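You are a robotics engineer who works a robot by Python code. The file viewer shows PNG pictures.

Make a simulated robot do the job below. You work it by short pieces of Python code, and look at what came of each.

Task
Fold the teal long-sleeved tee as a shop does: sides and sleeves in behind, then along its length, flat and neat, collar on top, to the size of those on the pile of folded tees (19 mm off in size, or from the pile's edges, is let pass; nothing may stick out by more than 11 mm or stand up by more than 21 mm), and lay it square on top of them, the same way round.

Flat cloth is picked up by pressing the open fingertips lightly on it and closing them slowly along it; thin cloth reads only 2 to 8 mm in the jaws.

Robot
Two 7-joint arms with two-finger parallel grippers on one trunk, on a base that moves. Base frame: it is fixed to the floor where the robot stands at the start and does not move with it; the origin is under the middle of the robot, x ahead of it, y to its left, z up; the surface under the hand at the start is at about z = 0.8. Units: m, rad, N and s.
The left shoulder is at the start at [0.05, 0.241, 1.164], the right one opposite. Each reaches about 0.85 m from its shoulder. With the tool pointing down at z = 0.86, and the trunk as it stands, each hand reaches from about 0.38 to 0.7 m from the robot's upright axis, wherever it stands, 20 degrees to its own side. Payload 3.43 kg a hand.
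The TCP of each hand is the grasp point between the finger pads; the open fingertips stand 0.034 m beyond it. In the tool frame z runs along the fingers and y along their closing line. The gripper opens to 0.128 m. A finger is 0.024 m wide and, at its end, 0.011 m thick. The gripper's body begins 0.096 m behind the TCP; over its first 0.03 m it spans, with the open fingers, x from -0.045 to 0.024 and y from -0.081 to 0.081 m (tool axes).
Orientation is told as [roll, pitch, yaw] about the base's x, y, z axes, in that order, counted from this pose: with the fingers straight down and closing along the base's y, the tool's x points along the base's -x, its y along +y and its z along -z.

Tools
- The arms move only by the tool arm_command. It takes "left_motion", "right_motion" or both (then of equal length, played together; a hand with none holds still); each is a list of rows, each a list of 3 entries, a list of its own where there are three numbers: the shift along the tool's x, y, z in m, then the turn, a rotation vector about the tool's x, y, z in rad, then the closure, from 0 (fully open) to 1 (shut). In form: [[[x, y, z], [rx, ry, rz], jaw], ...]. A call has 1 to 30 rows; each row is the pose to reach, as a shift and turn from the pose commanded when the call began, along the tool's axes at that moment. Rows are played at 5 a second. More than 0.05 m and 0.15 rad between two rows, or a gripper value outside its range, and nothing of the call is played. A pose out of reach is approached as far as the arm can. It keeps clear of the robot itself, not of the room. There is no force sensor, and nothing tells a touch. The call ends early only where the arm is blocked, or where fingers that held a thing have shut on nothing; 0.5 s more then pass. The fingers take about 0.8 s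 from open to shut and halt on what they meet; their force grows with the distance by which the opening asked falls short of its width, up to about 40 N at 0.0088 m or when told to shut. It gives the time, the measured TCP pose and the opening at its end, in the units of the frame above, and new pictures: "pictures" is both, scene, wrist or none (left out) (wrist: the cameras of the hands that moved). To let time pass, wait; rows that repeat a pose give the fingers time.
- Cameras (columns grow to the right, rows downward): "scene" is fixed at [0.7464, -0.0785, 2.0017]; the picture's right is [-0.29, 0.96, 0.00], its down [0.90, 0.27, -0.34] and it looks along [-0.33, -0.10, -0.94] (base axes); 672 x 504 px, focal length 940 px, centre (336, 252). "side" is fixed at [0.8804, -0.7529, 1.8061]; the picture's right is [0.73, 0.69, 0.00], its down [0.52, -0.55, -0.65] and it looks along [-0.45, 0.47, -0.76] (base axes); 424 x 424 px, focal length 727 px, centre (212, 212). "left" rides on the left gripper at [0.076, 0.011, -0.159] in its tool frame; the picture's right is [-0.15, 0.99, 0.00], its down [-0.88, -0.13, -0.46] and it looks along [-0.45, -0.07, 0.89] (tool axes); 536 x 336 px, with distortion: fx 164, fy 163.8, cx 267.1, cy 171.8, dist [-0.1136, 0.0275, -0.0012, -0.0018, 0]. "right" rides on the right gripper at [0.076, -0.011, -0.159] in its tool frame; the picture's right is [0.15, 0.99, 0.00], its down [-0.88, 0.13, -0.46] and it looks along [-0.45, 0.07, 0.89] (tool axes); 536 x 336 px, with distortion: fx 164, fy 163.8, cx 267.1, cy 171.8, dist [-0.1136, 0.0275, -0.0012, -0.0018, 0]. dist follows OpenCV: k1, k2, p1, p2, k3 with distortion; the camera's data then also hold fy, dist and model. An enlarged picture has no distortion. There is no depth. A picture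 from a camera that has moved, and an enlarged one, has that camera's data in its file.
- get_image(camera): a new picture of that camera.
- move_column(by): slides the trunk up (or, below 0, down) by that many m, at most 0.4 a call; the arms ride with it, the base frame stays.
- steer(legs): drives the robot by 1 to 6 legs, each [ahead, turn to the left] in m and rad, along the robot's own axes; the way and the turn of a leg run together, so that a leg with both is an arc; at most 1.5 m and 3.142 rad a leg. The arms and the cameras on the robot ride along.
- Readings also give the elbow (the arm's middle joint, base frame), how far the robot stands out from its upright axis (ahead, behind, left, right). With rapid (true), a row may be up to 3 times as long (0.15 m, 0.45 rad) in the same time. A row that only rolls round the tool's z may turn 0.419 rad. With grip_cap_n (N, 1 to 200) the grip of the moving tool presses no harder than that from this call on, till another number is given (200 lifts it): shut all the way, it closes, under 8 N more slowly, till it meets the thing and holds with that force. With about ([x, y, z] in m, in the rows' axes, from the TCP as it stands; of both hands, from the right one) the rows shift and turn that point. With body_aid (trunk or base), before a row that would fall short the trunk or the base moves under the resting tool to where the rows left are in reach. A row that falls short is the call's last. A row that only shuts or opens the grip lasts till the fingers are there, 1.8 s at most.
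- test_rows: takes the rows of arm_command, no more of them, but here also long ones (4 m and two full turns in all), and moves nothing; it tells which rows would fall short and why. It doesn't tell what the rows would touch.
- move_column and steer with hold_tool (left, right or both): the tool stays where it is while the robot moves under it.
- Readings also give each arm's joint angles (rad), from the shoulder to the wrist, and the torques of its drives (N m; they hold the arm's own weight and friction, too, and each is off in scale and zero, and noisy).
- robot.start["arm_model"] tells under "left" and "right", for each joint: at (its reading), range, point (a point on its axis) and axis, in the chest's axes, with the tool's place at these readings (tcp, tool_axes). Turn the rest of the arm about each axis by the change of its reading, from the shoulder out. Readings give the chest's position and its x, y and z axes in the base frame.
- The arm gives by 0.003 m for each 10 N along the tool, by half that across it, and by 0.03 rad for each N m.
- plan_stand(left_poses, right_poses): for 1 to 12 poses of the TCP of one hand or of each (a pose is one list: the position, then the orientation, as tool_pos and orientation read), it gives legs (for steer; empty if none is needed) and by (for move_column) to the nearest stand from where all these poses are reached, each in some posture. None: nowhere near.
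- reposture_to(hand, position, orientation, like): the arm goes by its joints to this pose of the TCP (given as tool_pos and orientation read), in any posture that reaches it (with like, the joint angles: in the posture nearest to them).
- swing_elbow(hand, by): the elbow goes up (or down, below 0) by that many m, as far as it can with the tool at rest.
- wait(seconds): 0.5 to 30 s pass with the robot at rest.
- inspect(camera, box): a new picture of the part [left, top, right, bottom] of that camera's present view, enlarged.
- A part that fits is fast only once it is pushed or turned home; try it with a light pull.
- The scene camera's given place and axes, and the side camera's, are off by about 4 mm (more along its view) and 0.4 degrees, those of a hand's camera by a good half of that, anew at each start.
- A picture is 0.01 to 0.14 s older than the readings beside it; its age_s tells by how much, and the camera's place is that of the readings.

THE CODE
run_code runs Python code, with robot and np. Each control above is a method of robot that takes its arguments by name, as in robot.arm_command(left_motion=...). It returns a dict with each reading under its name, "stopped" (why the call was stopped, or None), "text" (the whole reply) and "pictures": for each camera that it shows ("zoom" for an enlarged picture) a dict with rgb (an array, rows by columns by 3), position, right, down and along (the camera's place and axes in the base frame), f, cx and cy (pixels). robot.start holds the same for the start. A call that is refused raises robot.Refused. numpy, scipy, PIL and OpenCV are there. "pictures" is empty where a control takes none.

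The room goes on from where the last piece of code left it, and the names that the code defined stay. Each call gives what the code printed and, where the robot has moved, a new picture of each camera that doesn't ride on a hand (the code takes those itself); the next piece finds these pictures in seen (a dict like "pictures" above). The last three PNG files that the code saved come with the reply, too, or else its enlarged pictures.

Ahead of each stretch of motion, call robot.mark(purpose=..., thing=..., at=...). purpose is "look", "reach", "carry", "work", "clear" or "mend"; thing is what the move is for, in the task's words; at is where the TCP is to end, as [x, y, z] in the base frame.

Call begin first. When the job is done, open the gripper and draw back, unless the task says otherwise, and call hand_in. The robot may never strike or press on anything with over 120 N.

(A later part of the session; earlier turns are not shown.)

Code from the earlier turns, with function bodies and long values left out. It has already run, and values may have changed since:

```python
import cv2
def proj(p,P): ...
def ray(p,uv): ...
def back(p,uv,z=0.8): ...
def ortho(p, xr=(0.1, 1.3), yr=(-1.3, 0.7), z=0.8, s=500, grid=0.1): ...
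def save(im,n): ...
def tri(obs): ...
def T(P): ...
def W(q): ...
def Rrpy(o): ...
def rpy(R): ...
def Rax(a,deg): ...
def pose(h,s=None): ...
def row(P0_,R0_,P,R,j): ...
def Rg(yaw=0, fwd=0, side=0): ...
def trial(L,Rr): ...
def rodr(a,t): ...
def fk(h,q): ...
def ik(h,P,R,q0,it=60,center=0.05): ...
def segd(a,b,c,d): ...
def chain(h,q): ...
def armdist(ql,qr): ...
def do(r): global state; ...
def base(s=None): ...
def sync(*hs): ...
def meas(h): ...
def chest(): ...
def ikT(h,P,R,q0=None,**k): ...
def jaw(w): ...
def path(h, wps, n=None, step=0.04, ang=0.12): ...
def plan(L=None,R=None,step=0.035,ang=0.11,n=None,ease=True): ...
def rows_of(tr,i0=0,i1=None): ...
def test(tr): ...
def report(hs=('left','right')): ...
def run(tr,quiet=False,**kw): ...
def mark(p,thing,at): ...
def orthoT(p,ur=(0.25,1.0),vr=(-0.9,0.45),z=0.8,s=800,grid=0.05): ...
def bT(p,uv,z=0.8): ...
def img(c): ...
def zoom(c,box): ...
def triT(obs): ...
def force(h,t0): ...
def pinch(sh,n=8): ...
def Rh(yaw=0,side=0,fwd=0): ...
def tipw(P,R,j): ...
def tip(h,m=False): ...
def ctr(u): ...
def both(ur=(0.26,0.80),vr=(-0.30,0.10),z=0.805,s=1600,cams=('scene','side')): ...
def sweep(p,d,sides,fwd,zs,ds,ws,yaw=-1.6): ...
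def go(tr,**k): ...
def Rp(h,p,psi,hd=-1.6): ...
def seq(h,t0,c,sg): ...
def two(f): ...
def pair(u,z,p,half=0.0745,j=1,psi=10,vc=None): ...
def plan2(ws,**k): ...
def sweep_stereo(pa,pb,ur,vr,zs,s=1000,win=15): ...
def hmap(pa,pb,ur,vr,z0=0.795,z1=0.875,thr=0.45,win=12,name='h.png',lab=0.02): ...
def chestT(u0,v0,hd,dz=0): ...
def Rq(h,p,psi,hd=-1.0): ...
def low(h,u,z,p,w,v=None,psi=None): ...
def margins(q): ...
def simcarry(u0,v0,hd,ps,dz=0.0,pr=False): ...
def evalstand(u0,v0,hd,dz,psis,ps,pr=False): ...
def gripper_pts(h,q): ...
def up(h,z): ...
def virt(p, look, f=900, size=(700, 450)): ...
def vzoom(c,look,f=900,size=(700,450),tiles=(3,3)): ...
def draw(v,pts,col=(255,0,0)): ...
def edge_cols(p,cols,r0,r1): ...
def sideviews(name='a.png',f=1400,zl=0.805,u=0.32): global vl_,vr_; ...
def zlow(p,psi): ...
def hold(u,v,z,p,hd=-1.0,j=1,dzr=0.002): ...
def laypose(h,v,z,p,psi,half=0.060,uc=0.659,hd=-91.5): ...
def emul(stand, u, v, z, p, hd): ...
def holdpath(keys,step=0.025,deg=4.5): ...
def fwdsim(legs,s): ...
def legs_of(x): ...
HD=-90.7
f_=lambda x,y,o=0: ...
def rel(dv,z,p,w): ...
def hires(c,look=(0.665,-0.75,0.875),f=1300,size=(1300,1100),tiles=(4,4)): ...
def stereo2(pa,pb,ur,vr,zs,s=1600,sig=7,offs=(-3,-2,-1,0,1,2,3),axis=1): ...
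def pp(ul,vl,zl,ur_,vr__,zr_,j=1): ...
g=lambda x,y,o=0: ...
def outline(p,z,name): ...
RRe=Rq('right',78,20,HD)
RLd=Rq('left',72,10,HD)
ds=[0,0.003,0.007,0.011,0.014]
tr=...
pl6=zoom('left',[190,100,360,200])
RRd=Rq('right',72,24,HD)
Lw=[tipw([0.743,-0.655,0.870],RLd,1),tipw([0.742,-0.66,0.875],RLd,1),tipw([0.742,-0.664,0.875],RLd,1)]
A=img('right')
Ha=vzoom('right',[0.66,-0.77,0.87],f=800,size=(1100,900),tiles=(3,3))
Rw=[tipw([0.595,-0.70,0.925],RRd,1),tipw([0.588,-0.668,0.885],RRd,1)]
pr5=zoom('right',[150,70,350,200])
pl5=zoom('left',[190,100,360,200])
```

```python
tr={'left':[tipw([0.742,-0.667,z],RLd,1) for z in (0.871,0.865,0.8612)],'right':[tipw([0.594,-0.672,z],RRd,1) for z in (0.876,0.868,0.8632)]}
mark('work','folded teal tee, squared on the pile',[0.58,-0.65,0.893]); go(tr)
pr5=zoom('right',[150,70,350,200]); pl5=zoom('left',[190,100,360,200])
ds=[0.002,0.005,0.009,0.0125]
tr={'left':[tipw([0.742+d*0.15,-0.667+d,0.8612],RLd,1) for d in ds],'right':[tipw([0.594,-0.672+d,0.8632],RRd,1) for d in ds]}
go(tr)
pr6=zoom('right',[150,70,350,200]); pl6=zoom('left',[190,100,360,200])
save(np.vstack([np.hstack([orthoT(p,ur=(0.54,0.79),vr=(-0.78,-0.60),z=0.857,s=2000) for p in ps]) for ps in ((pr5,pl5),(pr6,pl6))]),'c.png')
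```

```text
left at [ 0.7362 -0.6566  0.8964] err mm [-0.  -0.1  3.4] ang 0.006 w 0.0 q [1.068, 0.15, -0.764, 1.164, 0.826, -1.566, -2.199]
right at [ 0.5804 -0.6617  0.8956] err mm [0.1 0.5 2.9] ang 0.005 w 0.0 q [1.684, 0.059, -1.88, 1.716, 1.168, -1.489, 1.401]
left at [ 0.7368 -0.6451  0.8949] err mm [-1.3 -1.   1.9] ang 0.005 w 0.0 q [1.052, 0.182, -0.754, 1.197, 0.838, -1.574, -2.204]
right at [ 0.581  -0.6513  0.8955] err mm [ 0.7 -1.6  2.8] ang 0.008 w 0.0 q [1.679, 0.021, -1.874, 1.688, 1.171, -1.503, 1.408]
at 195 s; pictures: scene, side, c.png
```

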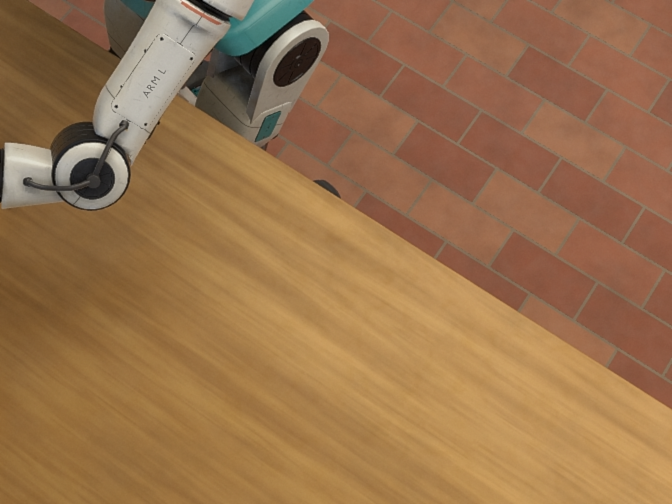

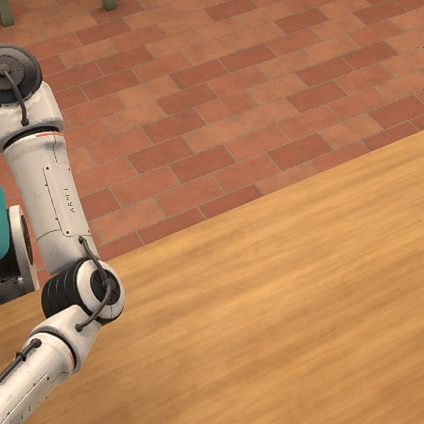

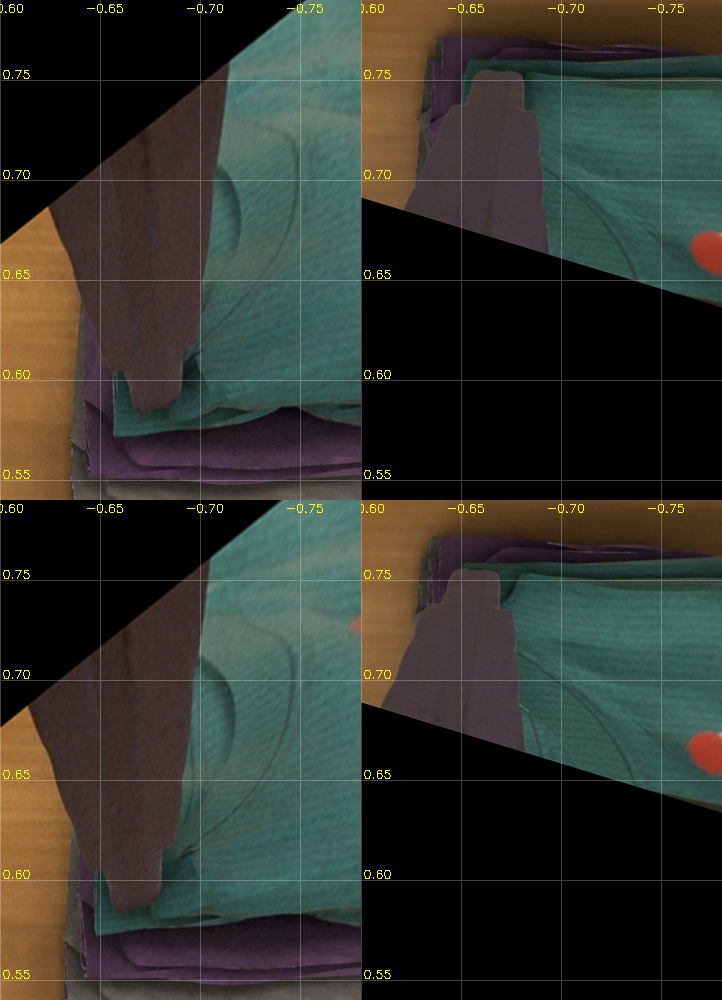

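```python
tr=plan2([(tipw([0.744,-0.655,0.885],RLd,1),tipw([0.594,-0.66,0.887],RRd,1)),(tipw([0.735,-0.64,0.965],Rq('left',66,12,HD),1),tipw([0.596,-0.645,0.965],Rq('right',66,26,HD),1))],step=0.025)
mark('clear','folded teal tee',tr['right'][-1][0]); go(tr)
HR=hires('right'); HL=hires('left')
def show2(name='b.png'): save(np.hstack([cv2.resize(HR['rgb'],None,fx=0.55,fy=0.55,interpolation=cv2.INTER_AREA),cv2.resize(HL['rgb'],None,fx=0.55,fy=0.55,interpolation=cv2.INTER_AREA)]),name)
show2(); save(np.hstack([outline(HR,0.89,''),outline(HL,0.89,'')]),'a.png'); print(T(HR['position']),T(HL['position']))
```

```text
left at [ 0.7277 -0.6263  0.9957] err mm [-0.4  0.1  0.3] ang 0.003 w 0.0 q [1.122, 0.258, -0.646, 1.396, 0.934, -1.716, -2.124]
right at [ 0.581  -0.6324  0.9939] err mm [-0.2 -0.   1. ] ang 0.004 w 0.0 q [1.859, -0.063, -1.759, 1.639, 1.332, -1.667, 1.325]
[ 0.4426 -0.598   1.0979] [ 0.77   -0.5673  1.1586]
at 196 s; pictures: scene, side, b.png, a.png
```

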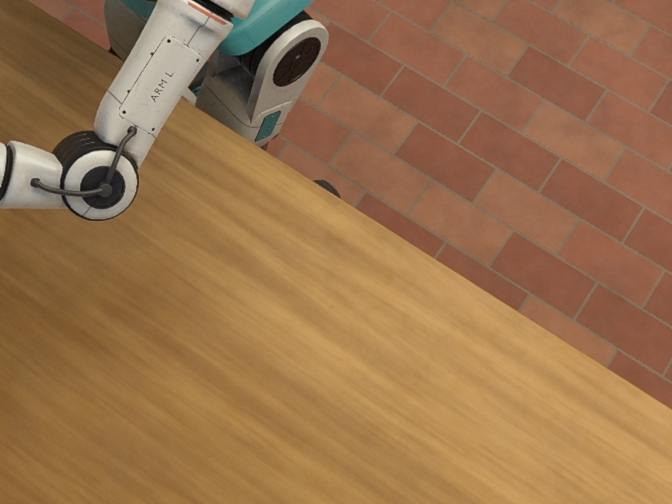

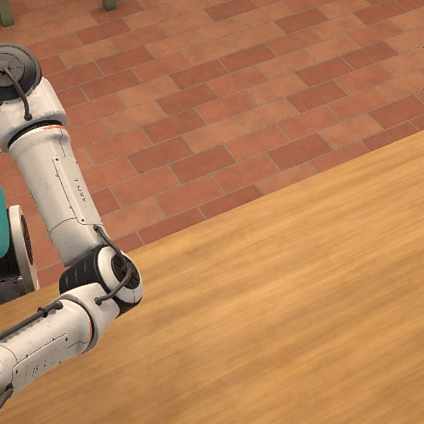

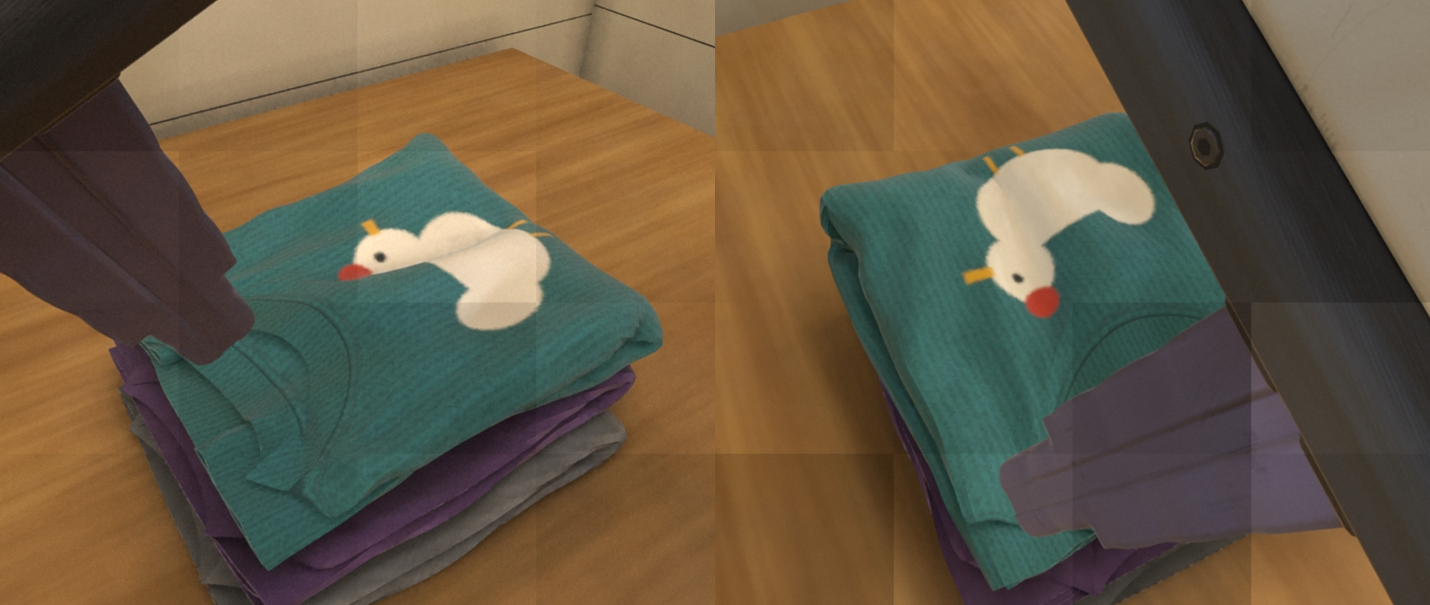

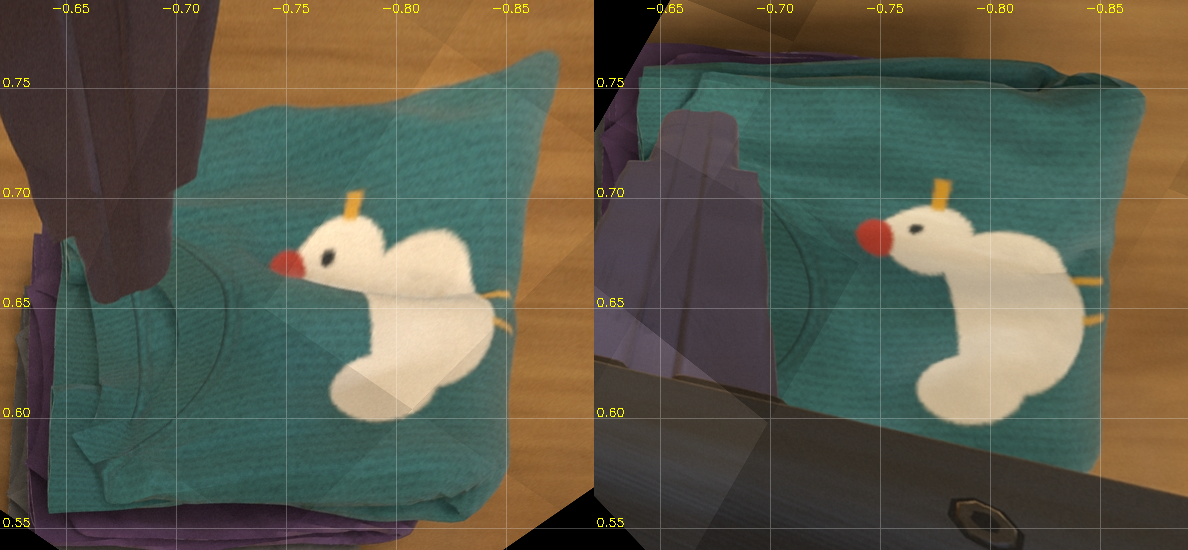

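```python
RLp=Rq('left',56,20,HD)
tr=plan(L=[tipw([0.742,-0.76,0.96],Rq('left',60,16,HD),1),tipw([0.745,-0.85,0.94],RLp,1),tipw([0.745,-0.864,0.912],RLp,1)],step=0.03)
tr['left']+=[tipw([0.745,v,z],RLp,1) for v,z in ((-0.863,0.90),(-0.860,0.889),(-0.857,0.881),(-0.854,0.877),(-0.851,0.876))]
mark('work','fold of the teal tee, pressed flat',tr['left'][-1][0]); go(tr)
v1=vzoom('right',[0.72,-0.83,0.875],f=1800,size=(800,500),tiles=(2,2))
tr=plan(L=[tipw([0.745,-0.848,0.90],RLp,1),tipw([0.742,-0.80,0.95],RLp,1),tipw([0.735,-0.66,0.975],Rq('left',64,12,HD),1)],step=0.03)
mark('clear','folded teal tee',tr['left'][-1][0]); go(tr)
HR=hires('right'); HL=hires('left'); v2=vzoom('right',[0.72,-0.83,0.875],f=1800,size=(800,500),tiles=(2,2))
save(np.vstack([v1['rgb'],v2['rgb']]),'c.png')
show2(); save(np.hstack([outline(HR,0.89,''),outline(HL,0.89,'')]),'a.png')
```

```text
Traceback (most recent call last):
  File "code101", line 5, in <module>
    mark('work','fold of the teal tee, pressed flat',tr['left'][-1][0]); go(tr)
                                                                         ~~^^^^
  File "code41", line 11, in go
    if 'every row' not in r['text']: raise RuntimeError(r['text'])
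                                     ^^^^^^^^^^^^^^^^^^^^^^^^^^^^^
RuntimeError: left hand would fall short: row 9, 10, 11, 12, 13, 14 (row 9: the arm would meet the other arm; short by 0.007 m and 0.0 rad; the last pose is in reach with the trunk moved by -0.05 m; with body_aid the robot looks for a place from which the rows are in reach)
at 196 s; pictures: scene, side
```

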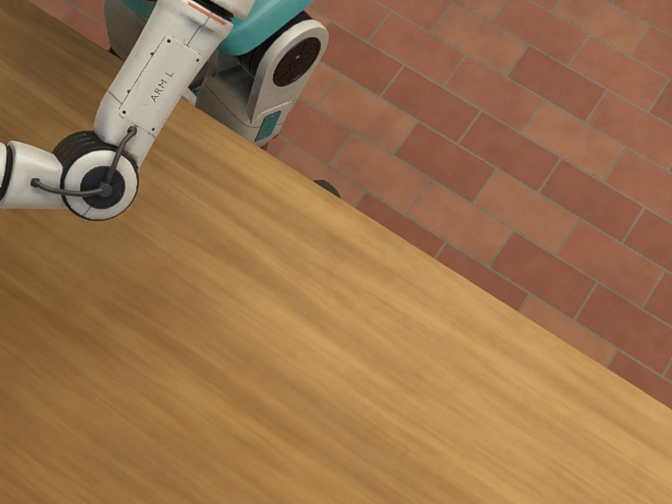

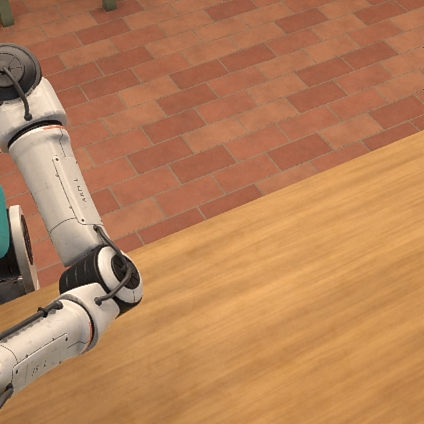

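```python
report()
HR=hires('right'); HL=hires('left')
save(np.hstack([outline(HR,0.89,''),outline(HL,0.89,'')]),'a.png')
save(img('left')['rgb'],'l.png'); save(img('right')['rgb'],'r.png')
```

```text
left at [ 0.7277 -0.6263  0.9957] err mm [-0.4  0.1  0.3] ang 0.003 w 0.0 q [1.122, 0.258, -0.646, 1.396, 0.934, -1.716, -2.124]
right at [ 0.581  -0.6324  0.9939] err mm [-0.2 -0.   1. ] ang 0.004 w 0.0 q [1.859, -0.063, -1.759, 1.639, 1.332, -1.667, 1.325]
at 196 s; pictures: a.png, l.png, r.png
```

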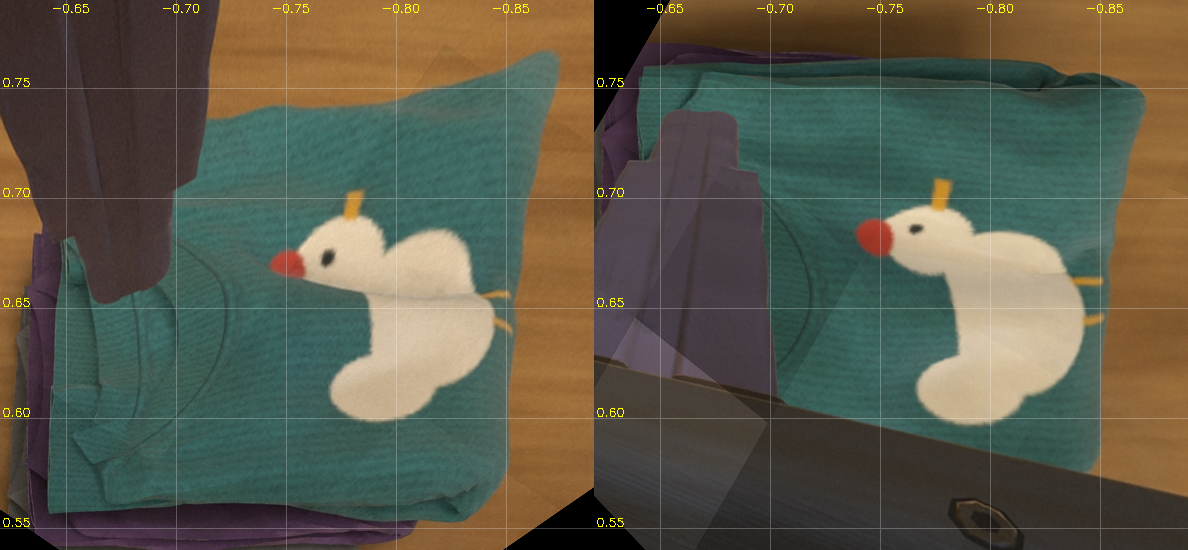

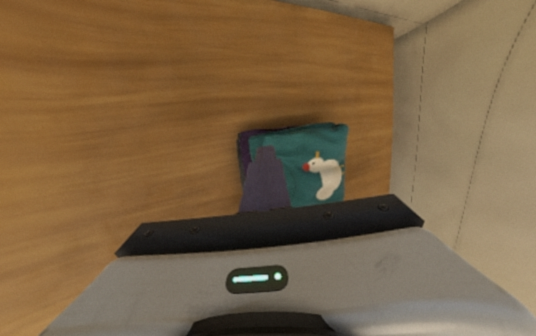

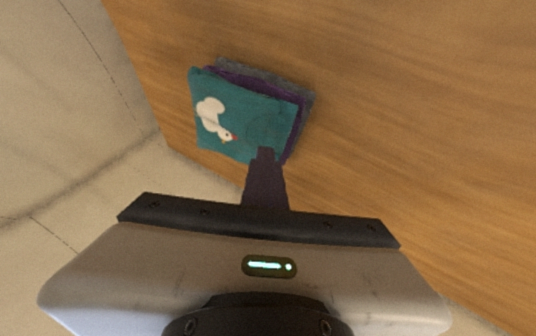

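```python
vR=vzoom('right',(0.70,-0.82,0.88),f=1800,size=(900,700),tiles=(3,3))
vL=vzoom('left',(0.72,-0.82,0.88),f=1800,size=(900,700),tiles=(3,3))
save(np.hstack([vR['rgb'],vL['rgb']]),'b.png')
print(T(vR['position']),T(vL['position']))
RLp=Rq('left',56,20,HD)
def test(tr):
    N=len(next(iter(tr.values()))); kk=int(np.ceil(N/30)); t2={h:tr[h][::-1][::kk][::-1] for h in tr}
    return N,robot.test_rows(**rows_of(t2))['text']
RRh=Rq('right',65,30,HD)
Lw=[tipw((0.742,-0.76,0.96),Rq('left',61,16,HD),1),tipw((0.745,-0.85,0.94),RLp,1),tipw((0.745,-0.864,0.912),RLp,1),tipw((0.745,-0.851,0.876),RLp,1)]
Rw=[tipw((0.58,-0.76,0.975),RRh,1),tipw((0.57,-0.84,0.98),RRh,1),tipw((0.565,-0.85,0.98),RRh,1),tipw((0.56,-0.85,0.98),RRh,1)]
print(test(plan(L=Lw,R=Rw,step=0.025)))
```

```text
[ 0.4426 -0.598   1.0979] [ 0.77   -0.5673  1.1586]
(13, 'every row is in reach')
at 196 s; pictures: scene, side, b.png
```

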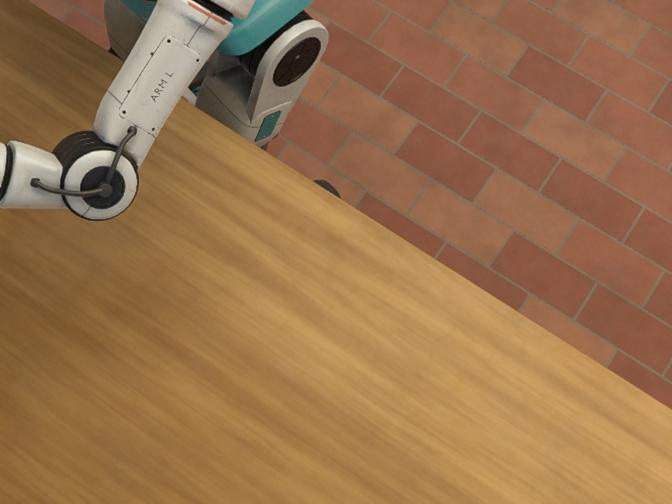

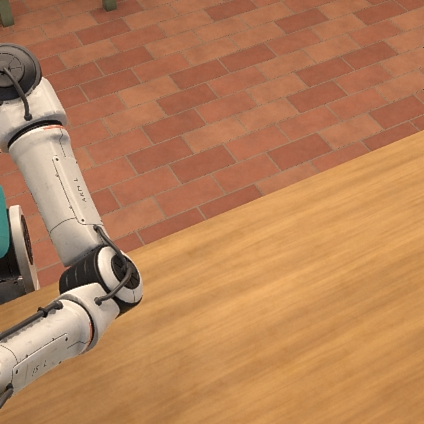

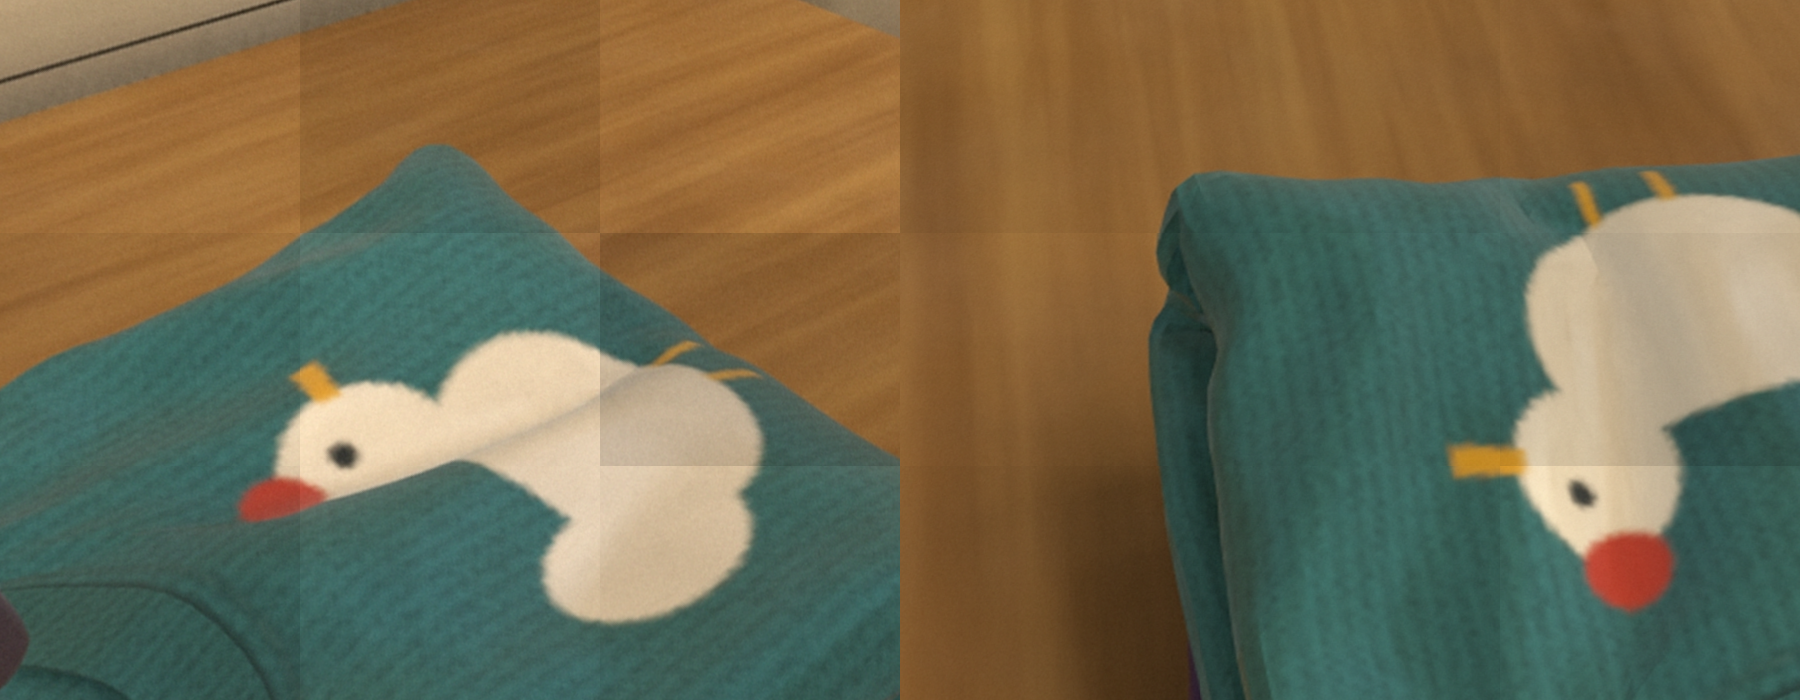

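```python
for a,b in [((437,147),(300,185)),((437,147),(305,200)),((437,147),(295,176))]:
    print(triT([(vR,a),(vL,b)]))
print('eye',triT([(vR,(343,455)),(vL,(682,493))]))
print('leg1',triT([(vR,(695,345)),(vL,(678,185))]))
```

```text
(array([ 0.7457, -0.8547,  0.9015]), np.float64(0.0008))
(array([ 0.745 , -0.8529,  0.9009]), np.float64(0.0024))
(array([ 0.7466, -0.8561,  0.9017]), np.float64(0.0002))
eye (array([ 0.6826, -0.7749,  0.8806]), np.float64(0.0014))
leg1 (array([ 0.6602, -0.8563,  0.8849]), np.float64(0.0006))
at 196 s; pictures: none, as the robot has not moved
```

```python
mark('work','teal long-sleeved tee',tipw((0.745,-0.851,0.874),RLp,1)[0])
Lw=[tipw((0.742,-0.76,0.96),Rq('left',61,16,HD),1),tipw((0.746,-0.852,0.94),RLp,1),tipw((0.746,-0.862,0.912),RLp,1)]
Rw=[tipw((0.58,-0.76,0.975),RRh,1),tipw((0.57,-0.84,0.98),RRh,1),tipw((0.565,-0.85,0.98),RRh,1)]
go(plan(L=Lw,R=Rw,step=0.03))
HR=hires('right'); 
vR=vzoom('right',(0.73,-0.85,0.89),f=1800,size=(900,700),tiles=(3,3))
vL=vzoom('left',(0.73,-0.85,0.89),f=1500,size=(900,700),tiles=(3,3))
save(np.hstack([vR['rgb'],vL['rgb']]),'b.png')
save(outline(HR,0.88,''),'a.png')
```

```text
left at [ 0.7344 -0.8449  0.9397] err mm [-0.2 -0.9  1.2] ang 0.002 w 0.0 q [1.196, -0.225, -0.798, 0.782, 0.682, -1.141, -2.049]
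right at [ 0.5479 -0.8372  1.0072] err mm [-0.3  0.1  0.5] ang 0.002 w 0.0 q [1.958, 0.62, -1.878, 2.142, 1.157, -1.546, 1.157]
at 199 s; pictures: scene, side, b.png, a.png
```

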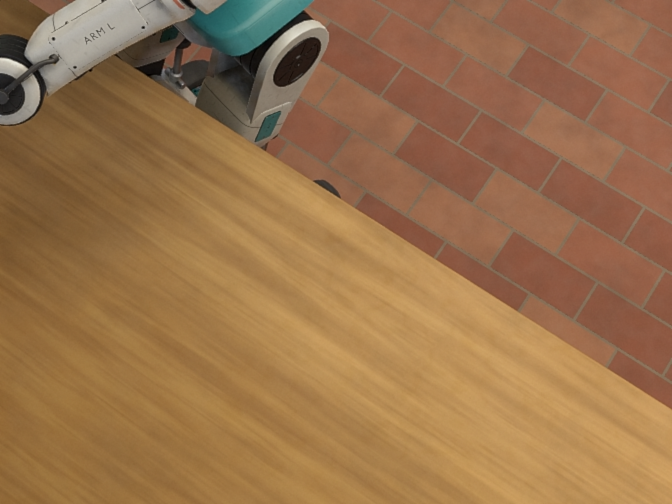

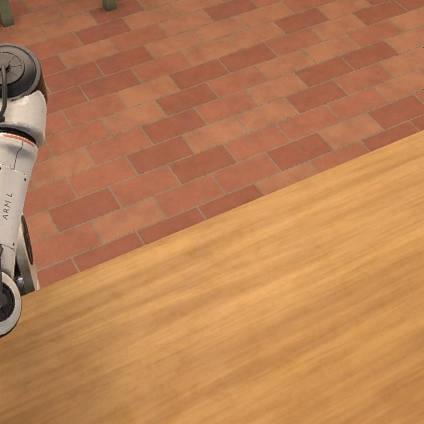

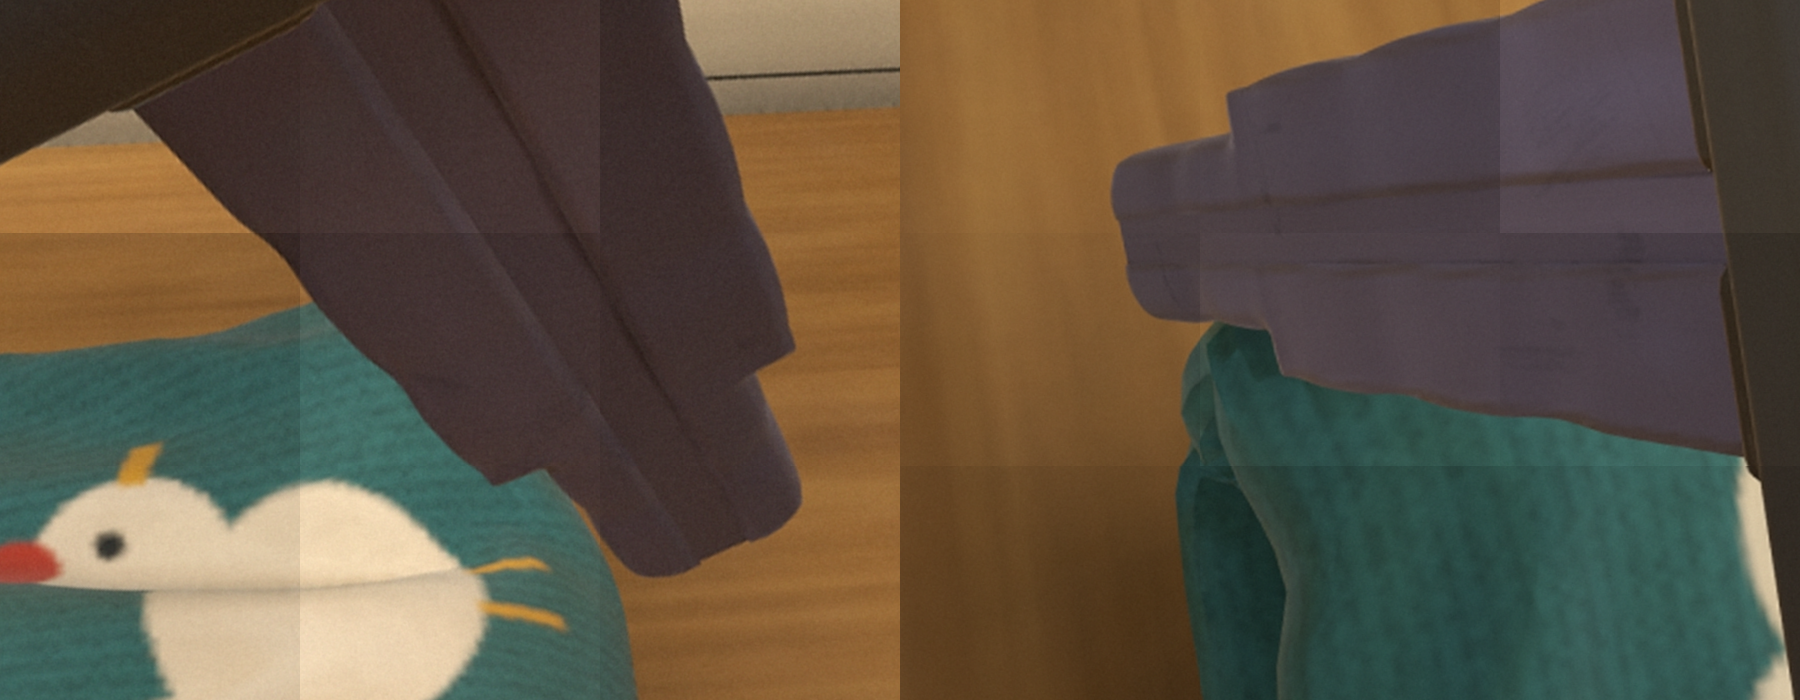

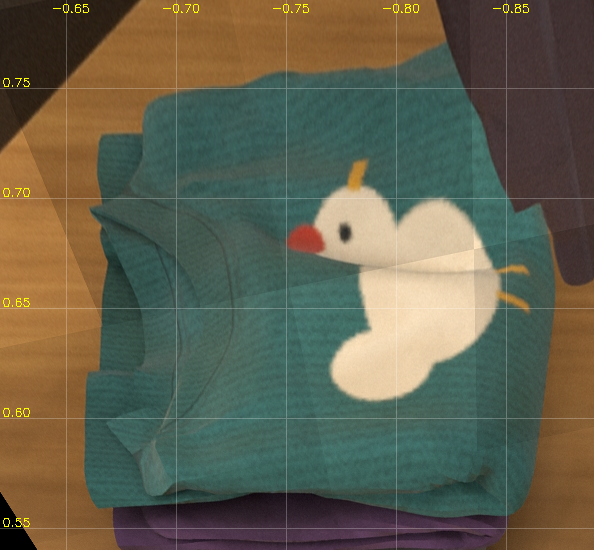

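```python
go(plan(L=[tipw((0.746,-0.856,0.892),RLp,1),tipw((0.745,-0.849,0.874),RLp,1)],step=0.012))
mark('clear','teal long-sleeved tee',tipw((0.74,-0.76,0.975),Rq('left',61,16,HD),1)[0])
tr=plan(L=[tipw((0.745,-0.846,0.925),RLp,1),tipw((0.742,-0.77,0.975),Rq('left',61,16,HD),1)],R=[tipw((0.55,-0.85,0.985),RRh,1),tipw((0.52,-0.85,0.995),RRh,1)],step=0.03)
print(test(tr))
go(tr)
HR=hires('right'); HL=hires('left')
vR=vzoom('right',(0.72,-0.83,0.885),f=1800,size=(900,700),tiles=(3,3))
vL=vzoom('left',(0.72,-0.83,0.885),f=1500,size=(900,700),tiles=(3,3))
save(np.hstack([vR['rgb'],vL['rgb']]),'b.png')
save(np.hstack([outline(HR,0.88,''),outline(HL,0.88,'')]),'a.png')
print(T(vR['position']),T(vL['position']))
```

```text
left at [ 0.7339 -0.8326  0.9063] err mm [ 0.3 -1.6  5.8] ang 0.013 w 0.0 q [1.108, -0.176, -0.815, 0.852, 0.663, -1.098, -2.051]
(6, 'every row is in reach')
left at [ 0.7325 -0.7542  1.0043] err mm [-0.3 -0.2  0.7] ang 0.003 w 0.0 q [1.225, -0.017, -0.73, 1.103, 0.805, -1.496, -2.059]
right at [ 0.5029 -0.8378  1.0219] err mm [-0.3 -0.4  0.2] ang 0.001 w 0.0 q [2.019, 0.686, -1.854, 2.302, 1.215, -1.607, 1.225]
[ 0.3569 -0.8053  1.1159] [ 0.7631 -0.6795  1.1631]
at 202 s; pictures: scene, side, b.png, a.png
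```

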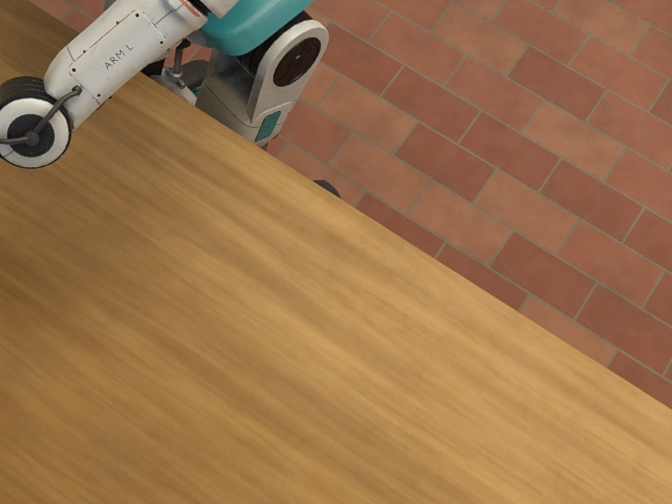

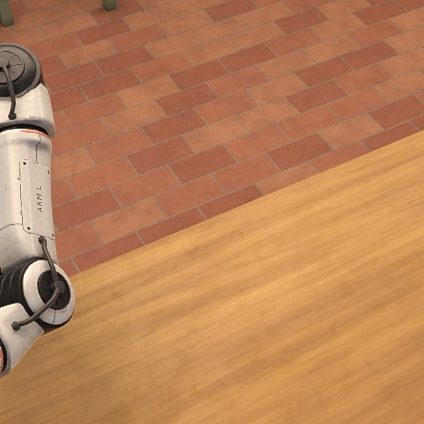

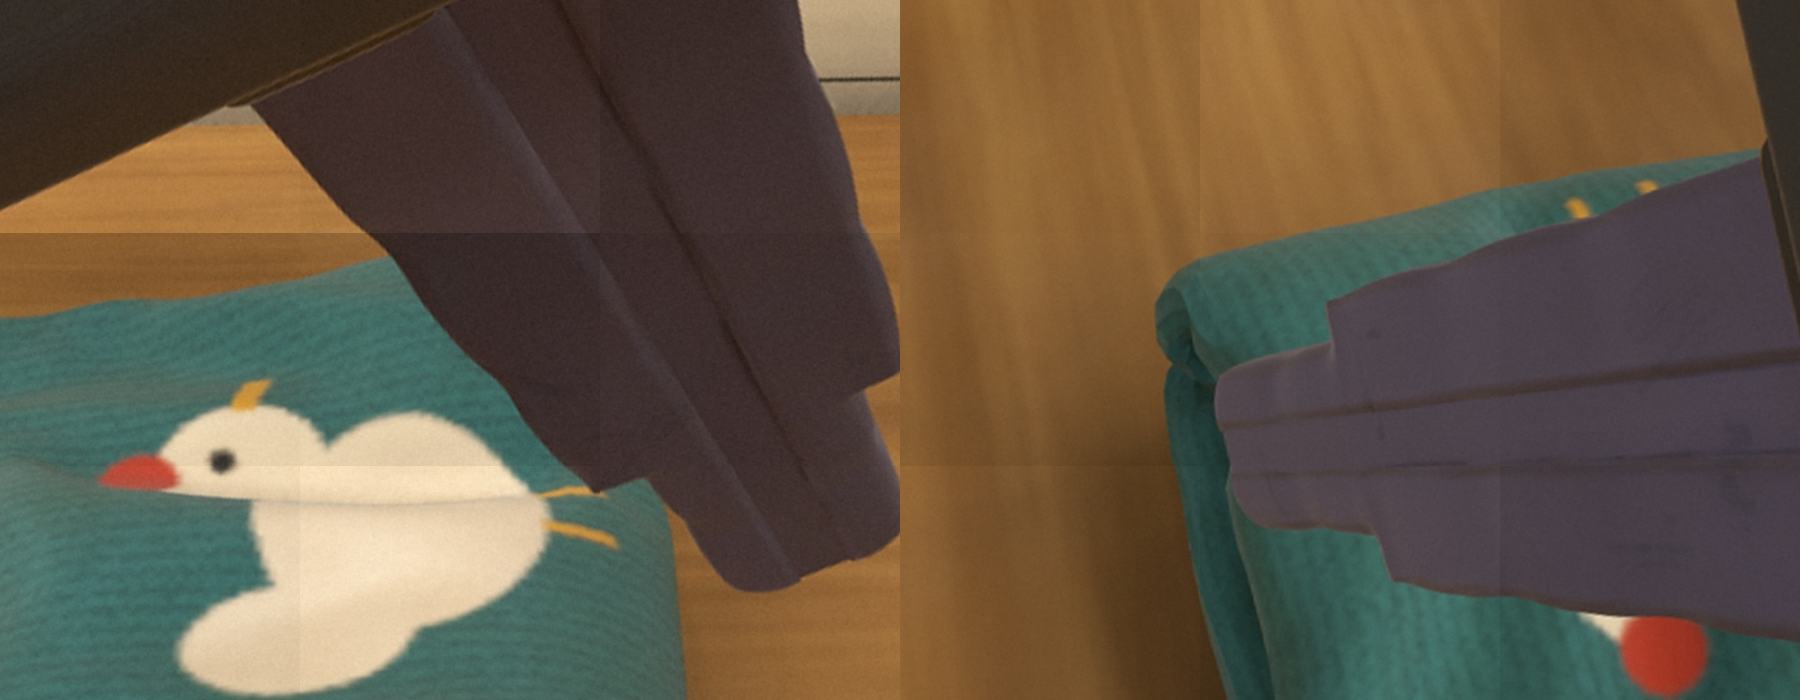

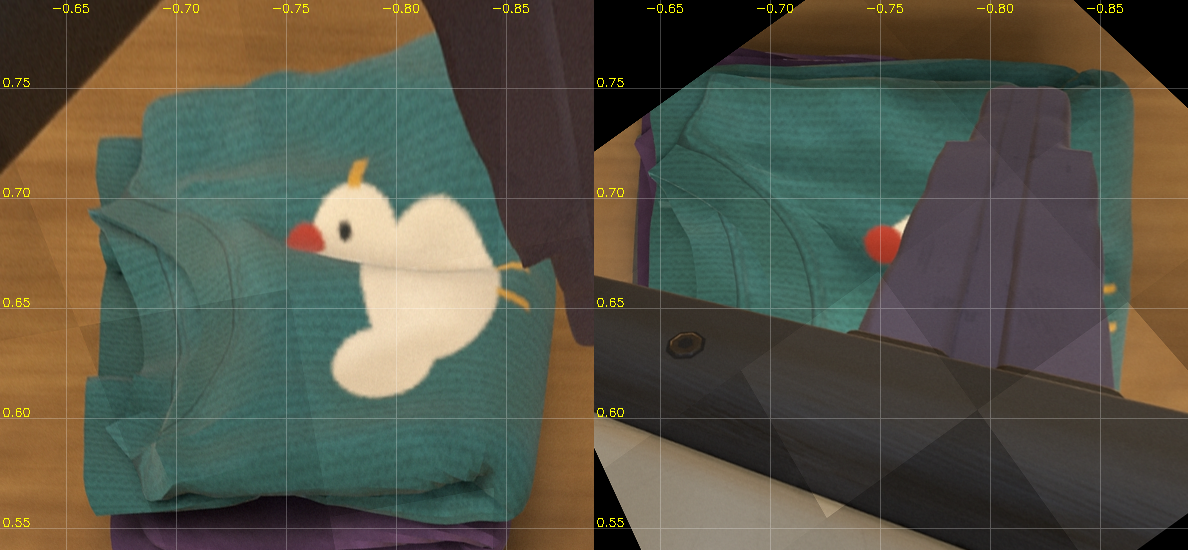

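```python
RL2=Rq('left',64,12,HD)
for h,R_ in (('left',RL2),('right',RRh)): print(h,np.round(R_[:,1],2),np.round(R_[:,2],2))
Lw=[tipw((0.73,-0.69,1.0),Rq('left',63,14,HD),0.5),tipw((0.72,-0.61,1.02),RL2,0)]
Rw=[tipw((0.50,-0.845,1.005),RRh,0.5),tipw((0.485,-0.84,1.02),RRh,0)]
tr=plan(L=Lw,R=Rw,step=0.03)
print(test(tr))
mark('clear','teal long-sleeved tee',Lw[-1][0])
go(tr)
HR=hires('right'); HL=hires('left')
vR=vzoom('right',(0.67,-0.76,0.875),f=1400,size=(900,700),tiles=(3,3))
vL=vzoom('left',(0.67,-0.76,0.875),f=1100,size=(900,700),tiles=(3,3))
save(np.hstack([vR['rgb'],vL['rgb']]),'b.png')
save(np.hstack([outline(HR,0.885,''),outline(HL,0.885,'')]),'a.png')
print(T(vR['position']),T(vL['position']))
```

```text
left [-0.01 -0.9   0.44] [ 0.2  -0.43 -0.88]
right [ 0.01  0.91 -0.42] [ 0.5  -0.37 -0.78]
(7, 'every row is in reach')
left at [ 0.7128 -0.5953  1.0504] err mm [-0.3  0.   0.5] ang 0.005 w 0.1279 q [1.196, 0.363, -0.625, 1.51, 1.082, -1.789, -2.054]
right at [ 0.4681 -0.8273  1.0466] err mm [-0.1  0.  -0.1] ang 0.005 w 0.1275 q [2.086, 0.703, -1.773, 2.403, 1.333, -1.677, 1.278]
[ 0.3217 -0.7957  1.1402] [ 0.7549 -0.5306  1.211 ]
at 204 s; pictures: scene, side, b.png, a.png
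```

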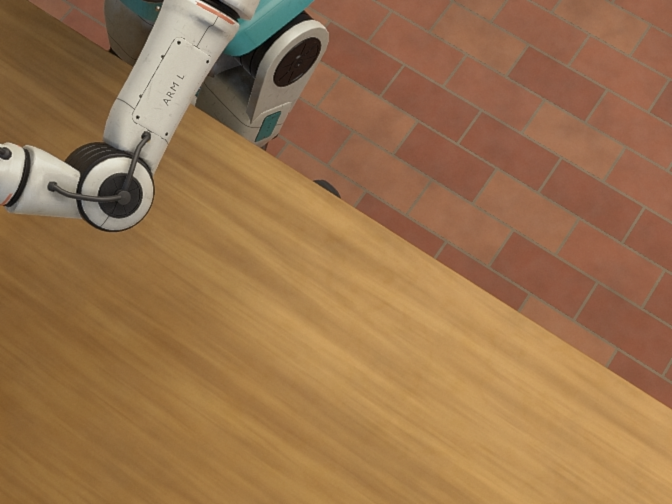

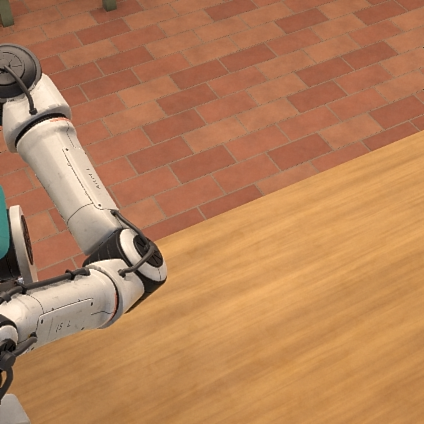

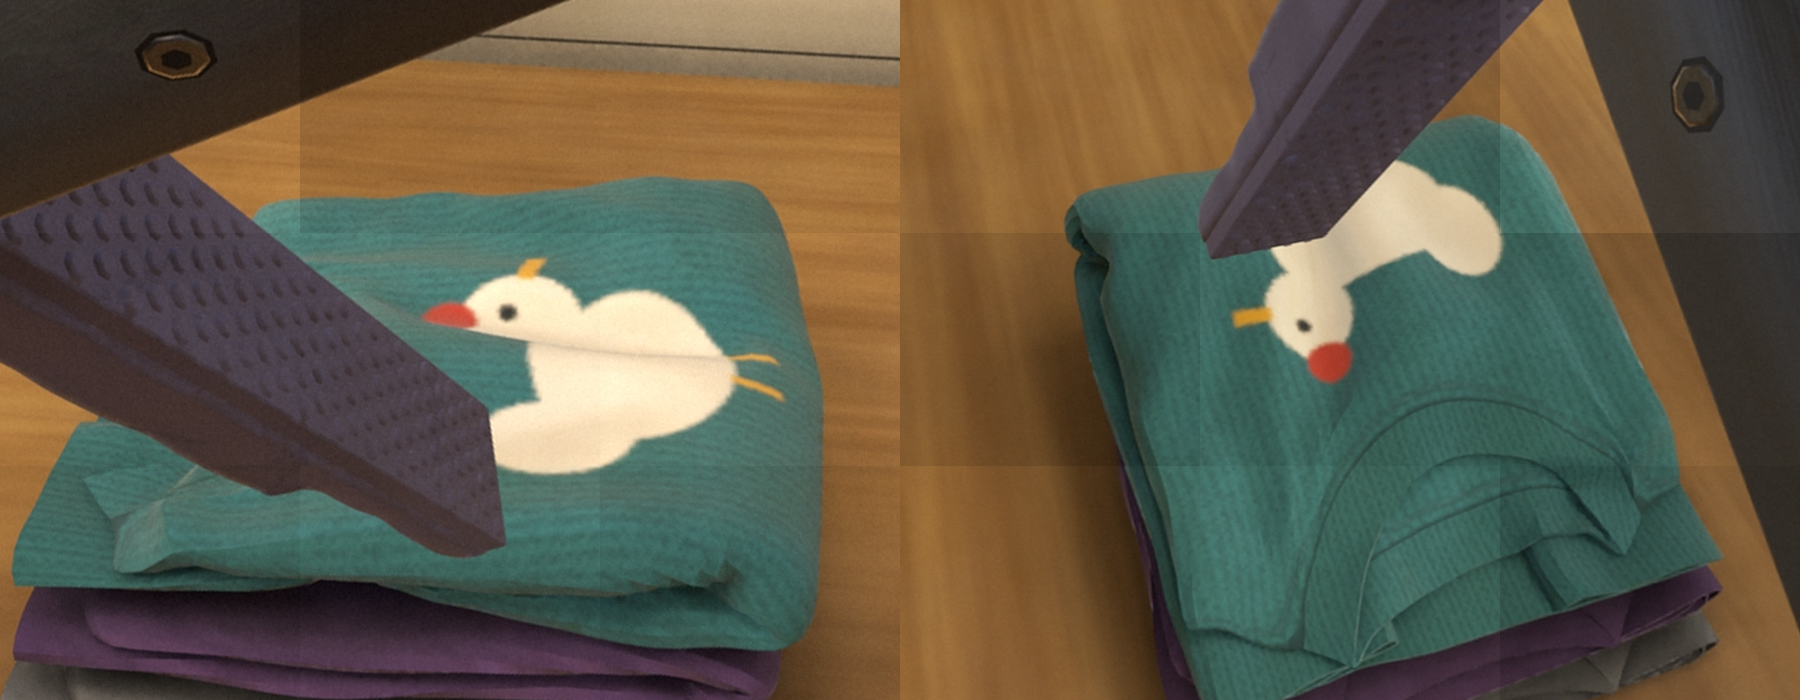

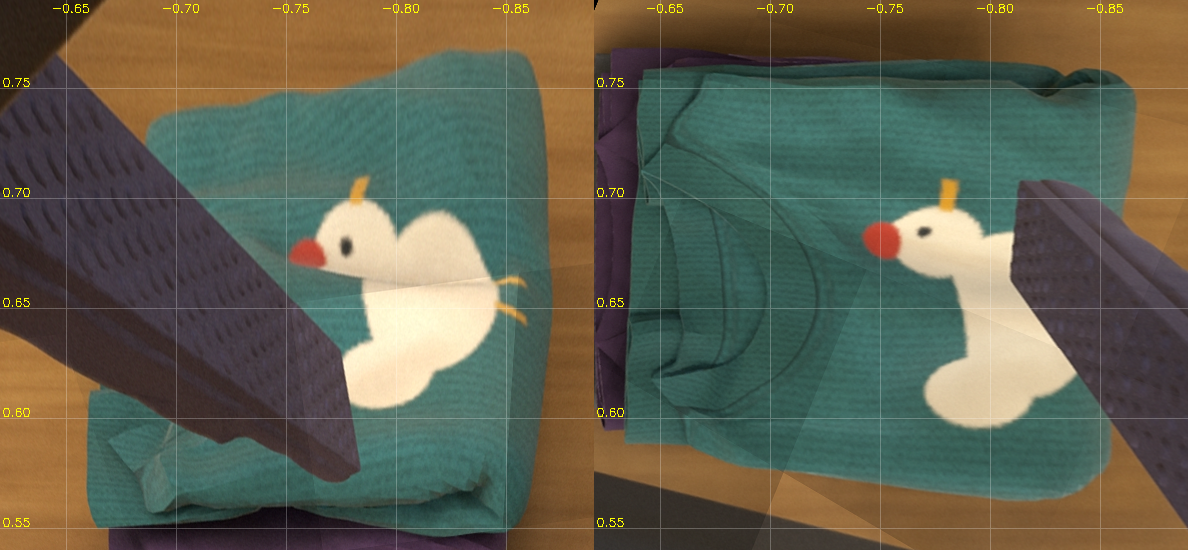

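```python
vR=vzoom('right',(0.60,-0.84,0.85),f=2600,size=(1000,900),tiles=(3,3))
save(vR['rgb'],'b.png')
# vertical ortho on the plane u=0.578
def vert(p,u,vr=(-0.90,-0.62),zr=(0.79,0.92),s=4000):
    vs=np.arange(vr[1],vr[0],-1/s); zs=np.arange(zr[1],zr[0],-1/s)
    V,Z=np.meshgrid(vs,zs); P=np.stack([np.full_like(V,u),V,Z],-1).reshape(-1,3)
    Pw=np.array([W(np.array([1.,0,0])),W(np.array([0,1.,0])),W(np.array([0,0,1.]))]); Pw=P@Pw
    uv=proj(p,Pw).reshape(V.shape+(2,)).astype(np.float32)
    import cv2
    im=cv2.remap(p['rgb'],uv[...,0],uv[...,1],cv2.INTER_LINEAR).copy()
    for v in np.arange(-0.90,-0.61,0.02):
        x=int((vr[1]-v)*s); cv2.line(im,(x,0),(x,im.shape[0]),(255,255,255),1); cv2.putText(im,'%.2f'%v,(x-20,12),0,0.4,(255,255,0),1)
    for z in np.arange(0.80,0.92,0.02):
        y=int((zr[1]-z)*s); cv2.line(im,(0,y),(im.shape[1],y),(255,255,255),1); cv2.putText(im,'%.2f'%z,(0,y-2),0,0.4,(255,255,0),1)
    return im
V2=vzoom('right',(0.58,-0.76,0.85),f=1600,size=(1300,900),tiles=(4,3))
save(vert(V2,0.575),'a.png')
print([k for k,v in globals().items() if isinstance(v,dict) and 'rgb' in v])
```

```text
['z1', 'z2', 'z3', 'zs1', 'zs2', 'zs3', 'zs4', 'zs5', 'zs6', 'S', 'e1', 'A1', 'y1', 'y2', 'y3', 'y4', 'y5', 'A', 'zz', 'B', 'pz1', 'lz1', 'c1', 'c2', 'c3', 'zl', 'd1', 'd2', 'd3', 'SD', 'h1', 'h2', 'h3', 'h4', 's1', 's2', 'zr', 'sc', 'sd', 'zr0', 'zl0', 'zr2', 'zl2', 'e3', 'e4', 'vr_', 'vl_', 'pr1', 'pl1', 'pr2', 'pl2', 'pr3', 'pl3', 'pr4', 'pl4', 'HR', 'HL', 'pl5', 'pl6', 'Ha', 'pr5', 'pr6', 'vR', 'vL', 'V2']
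at 204 s; pictures: b.png, a.png
```

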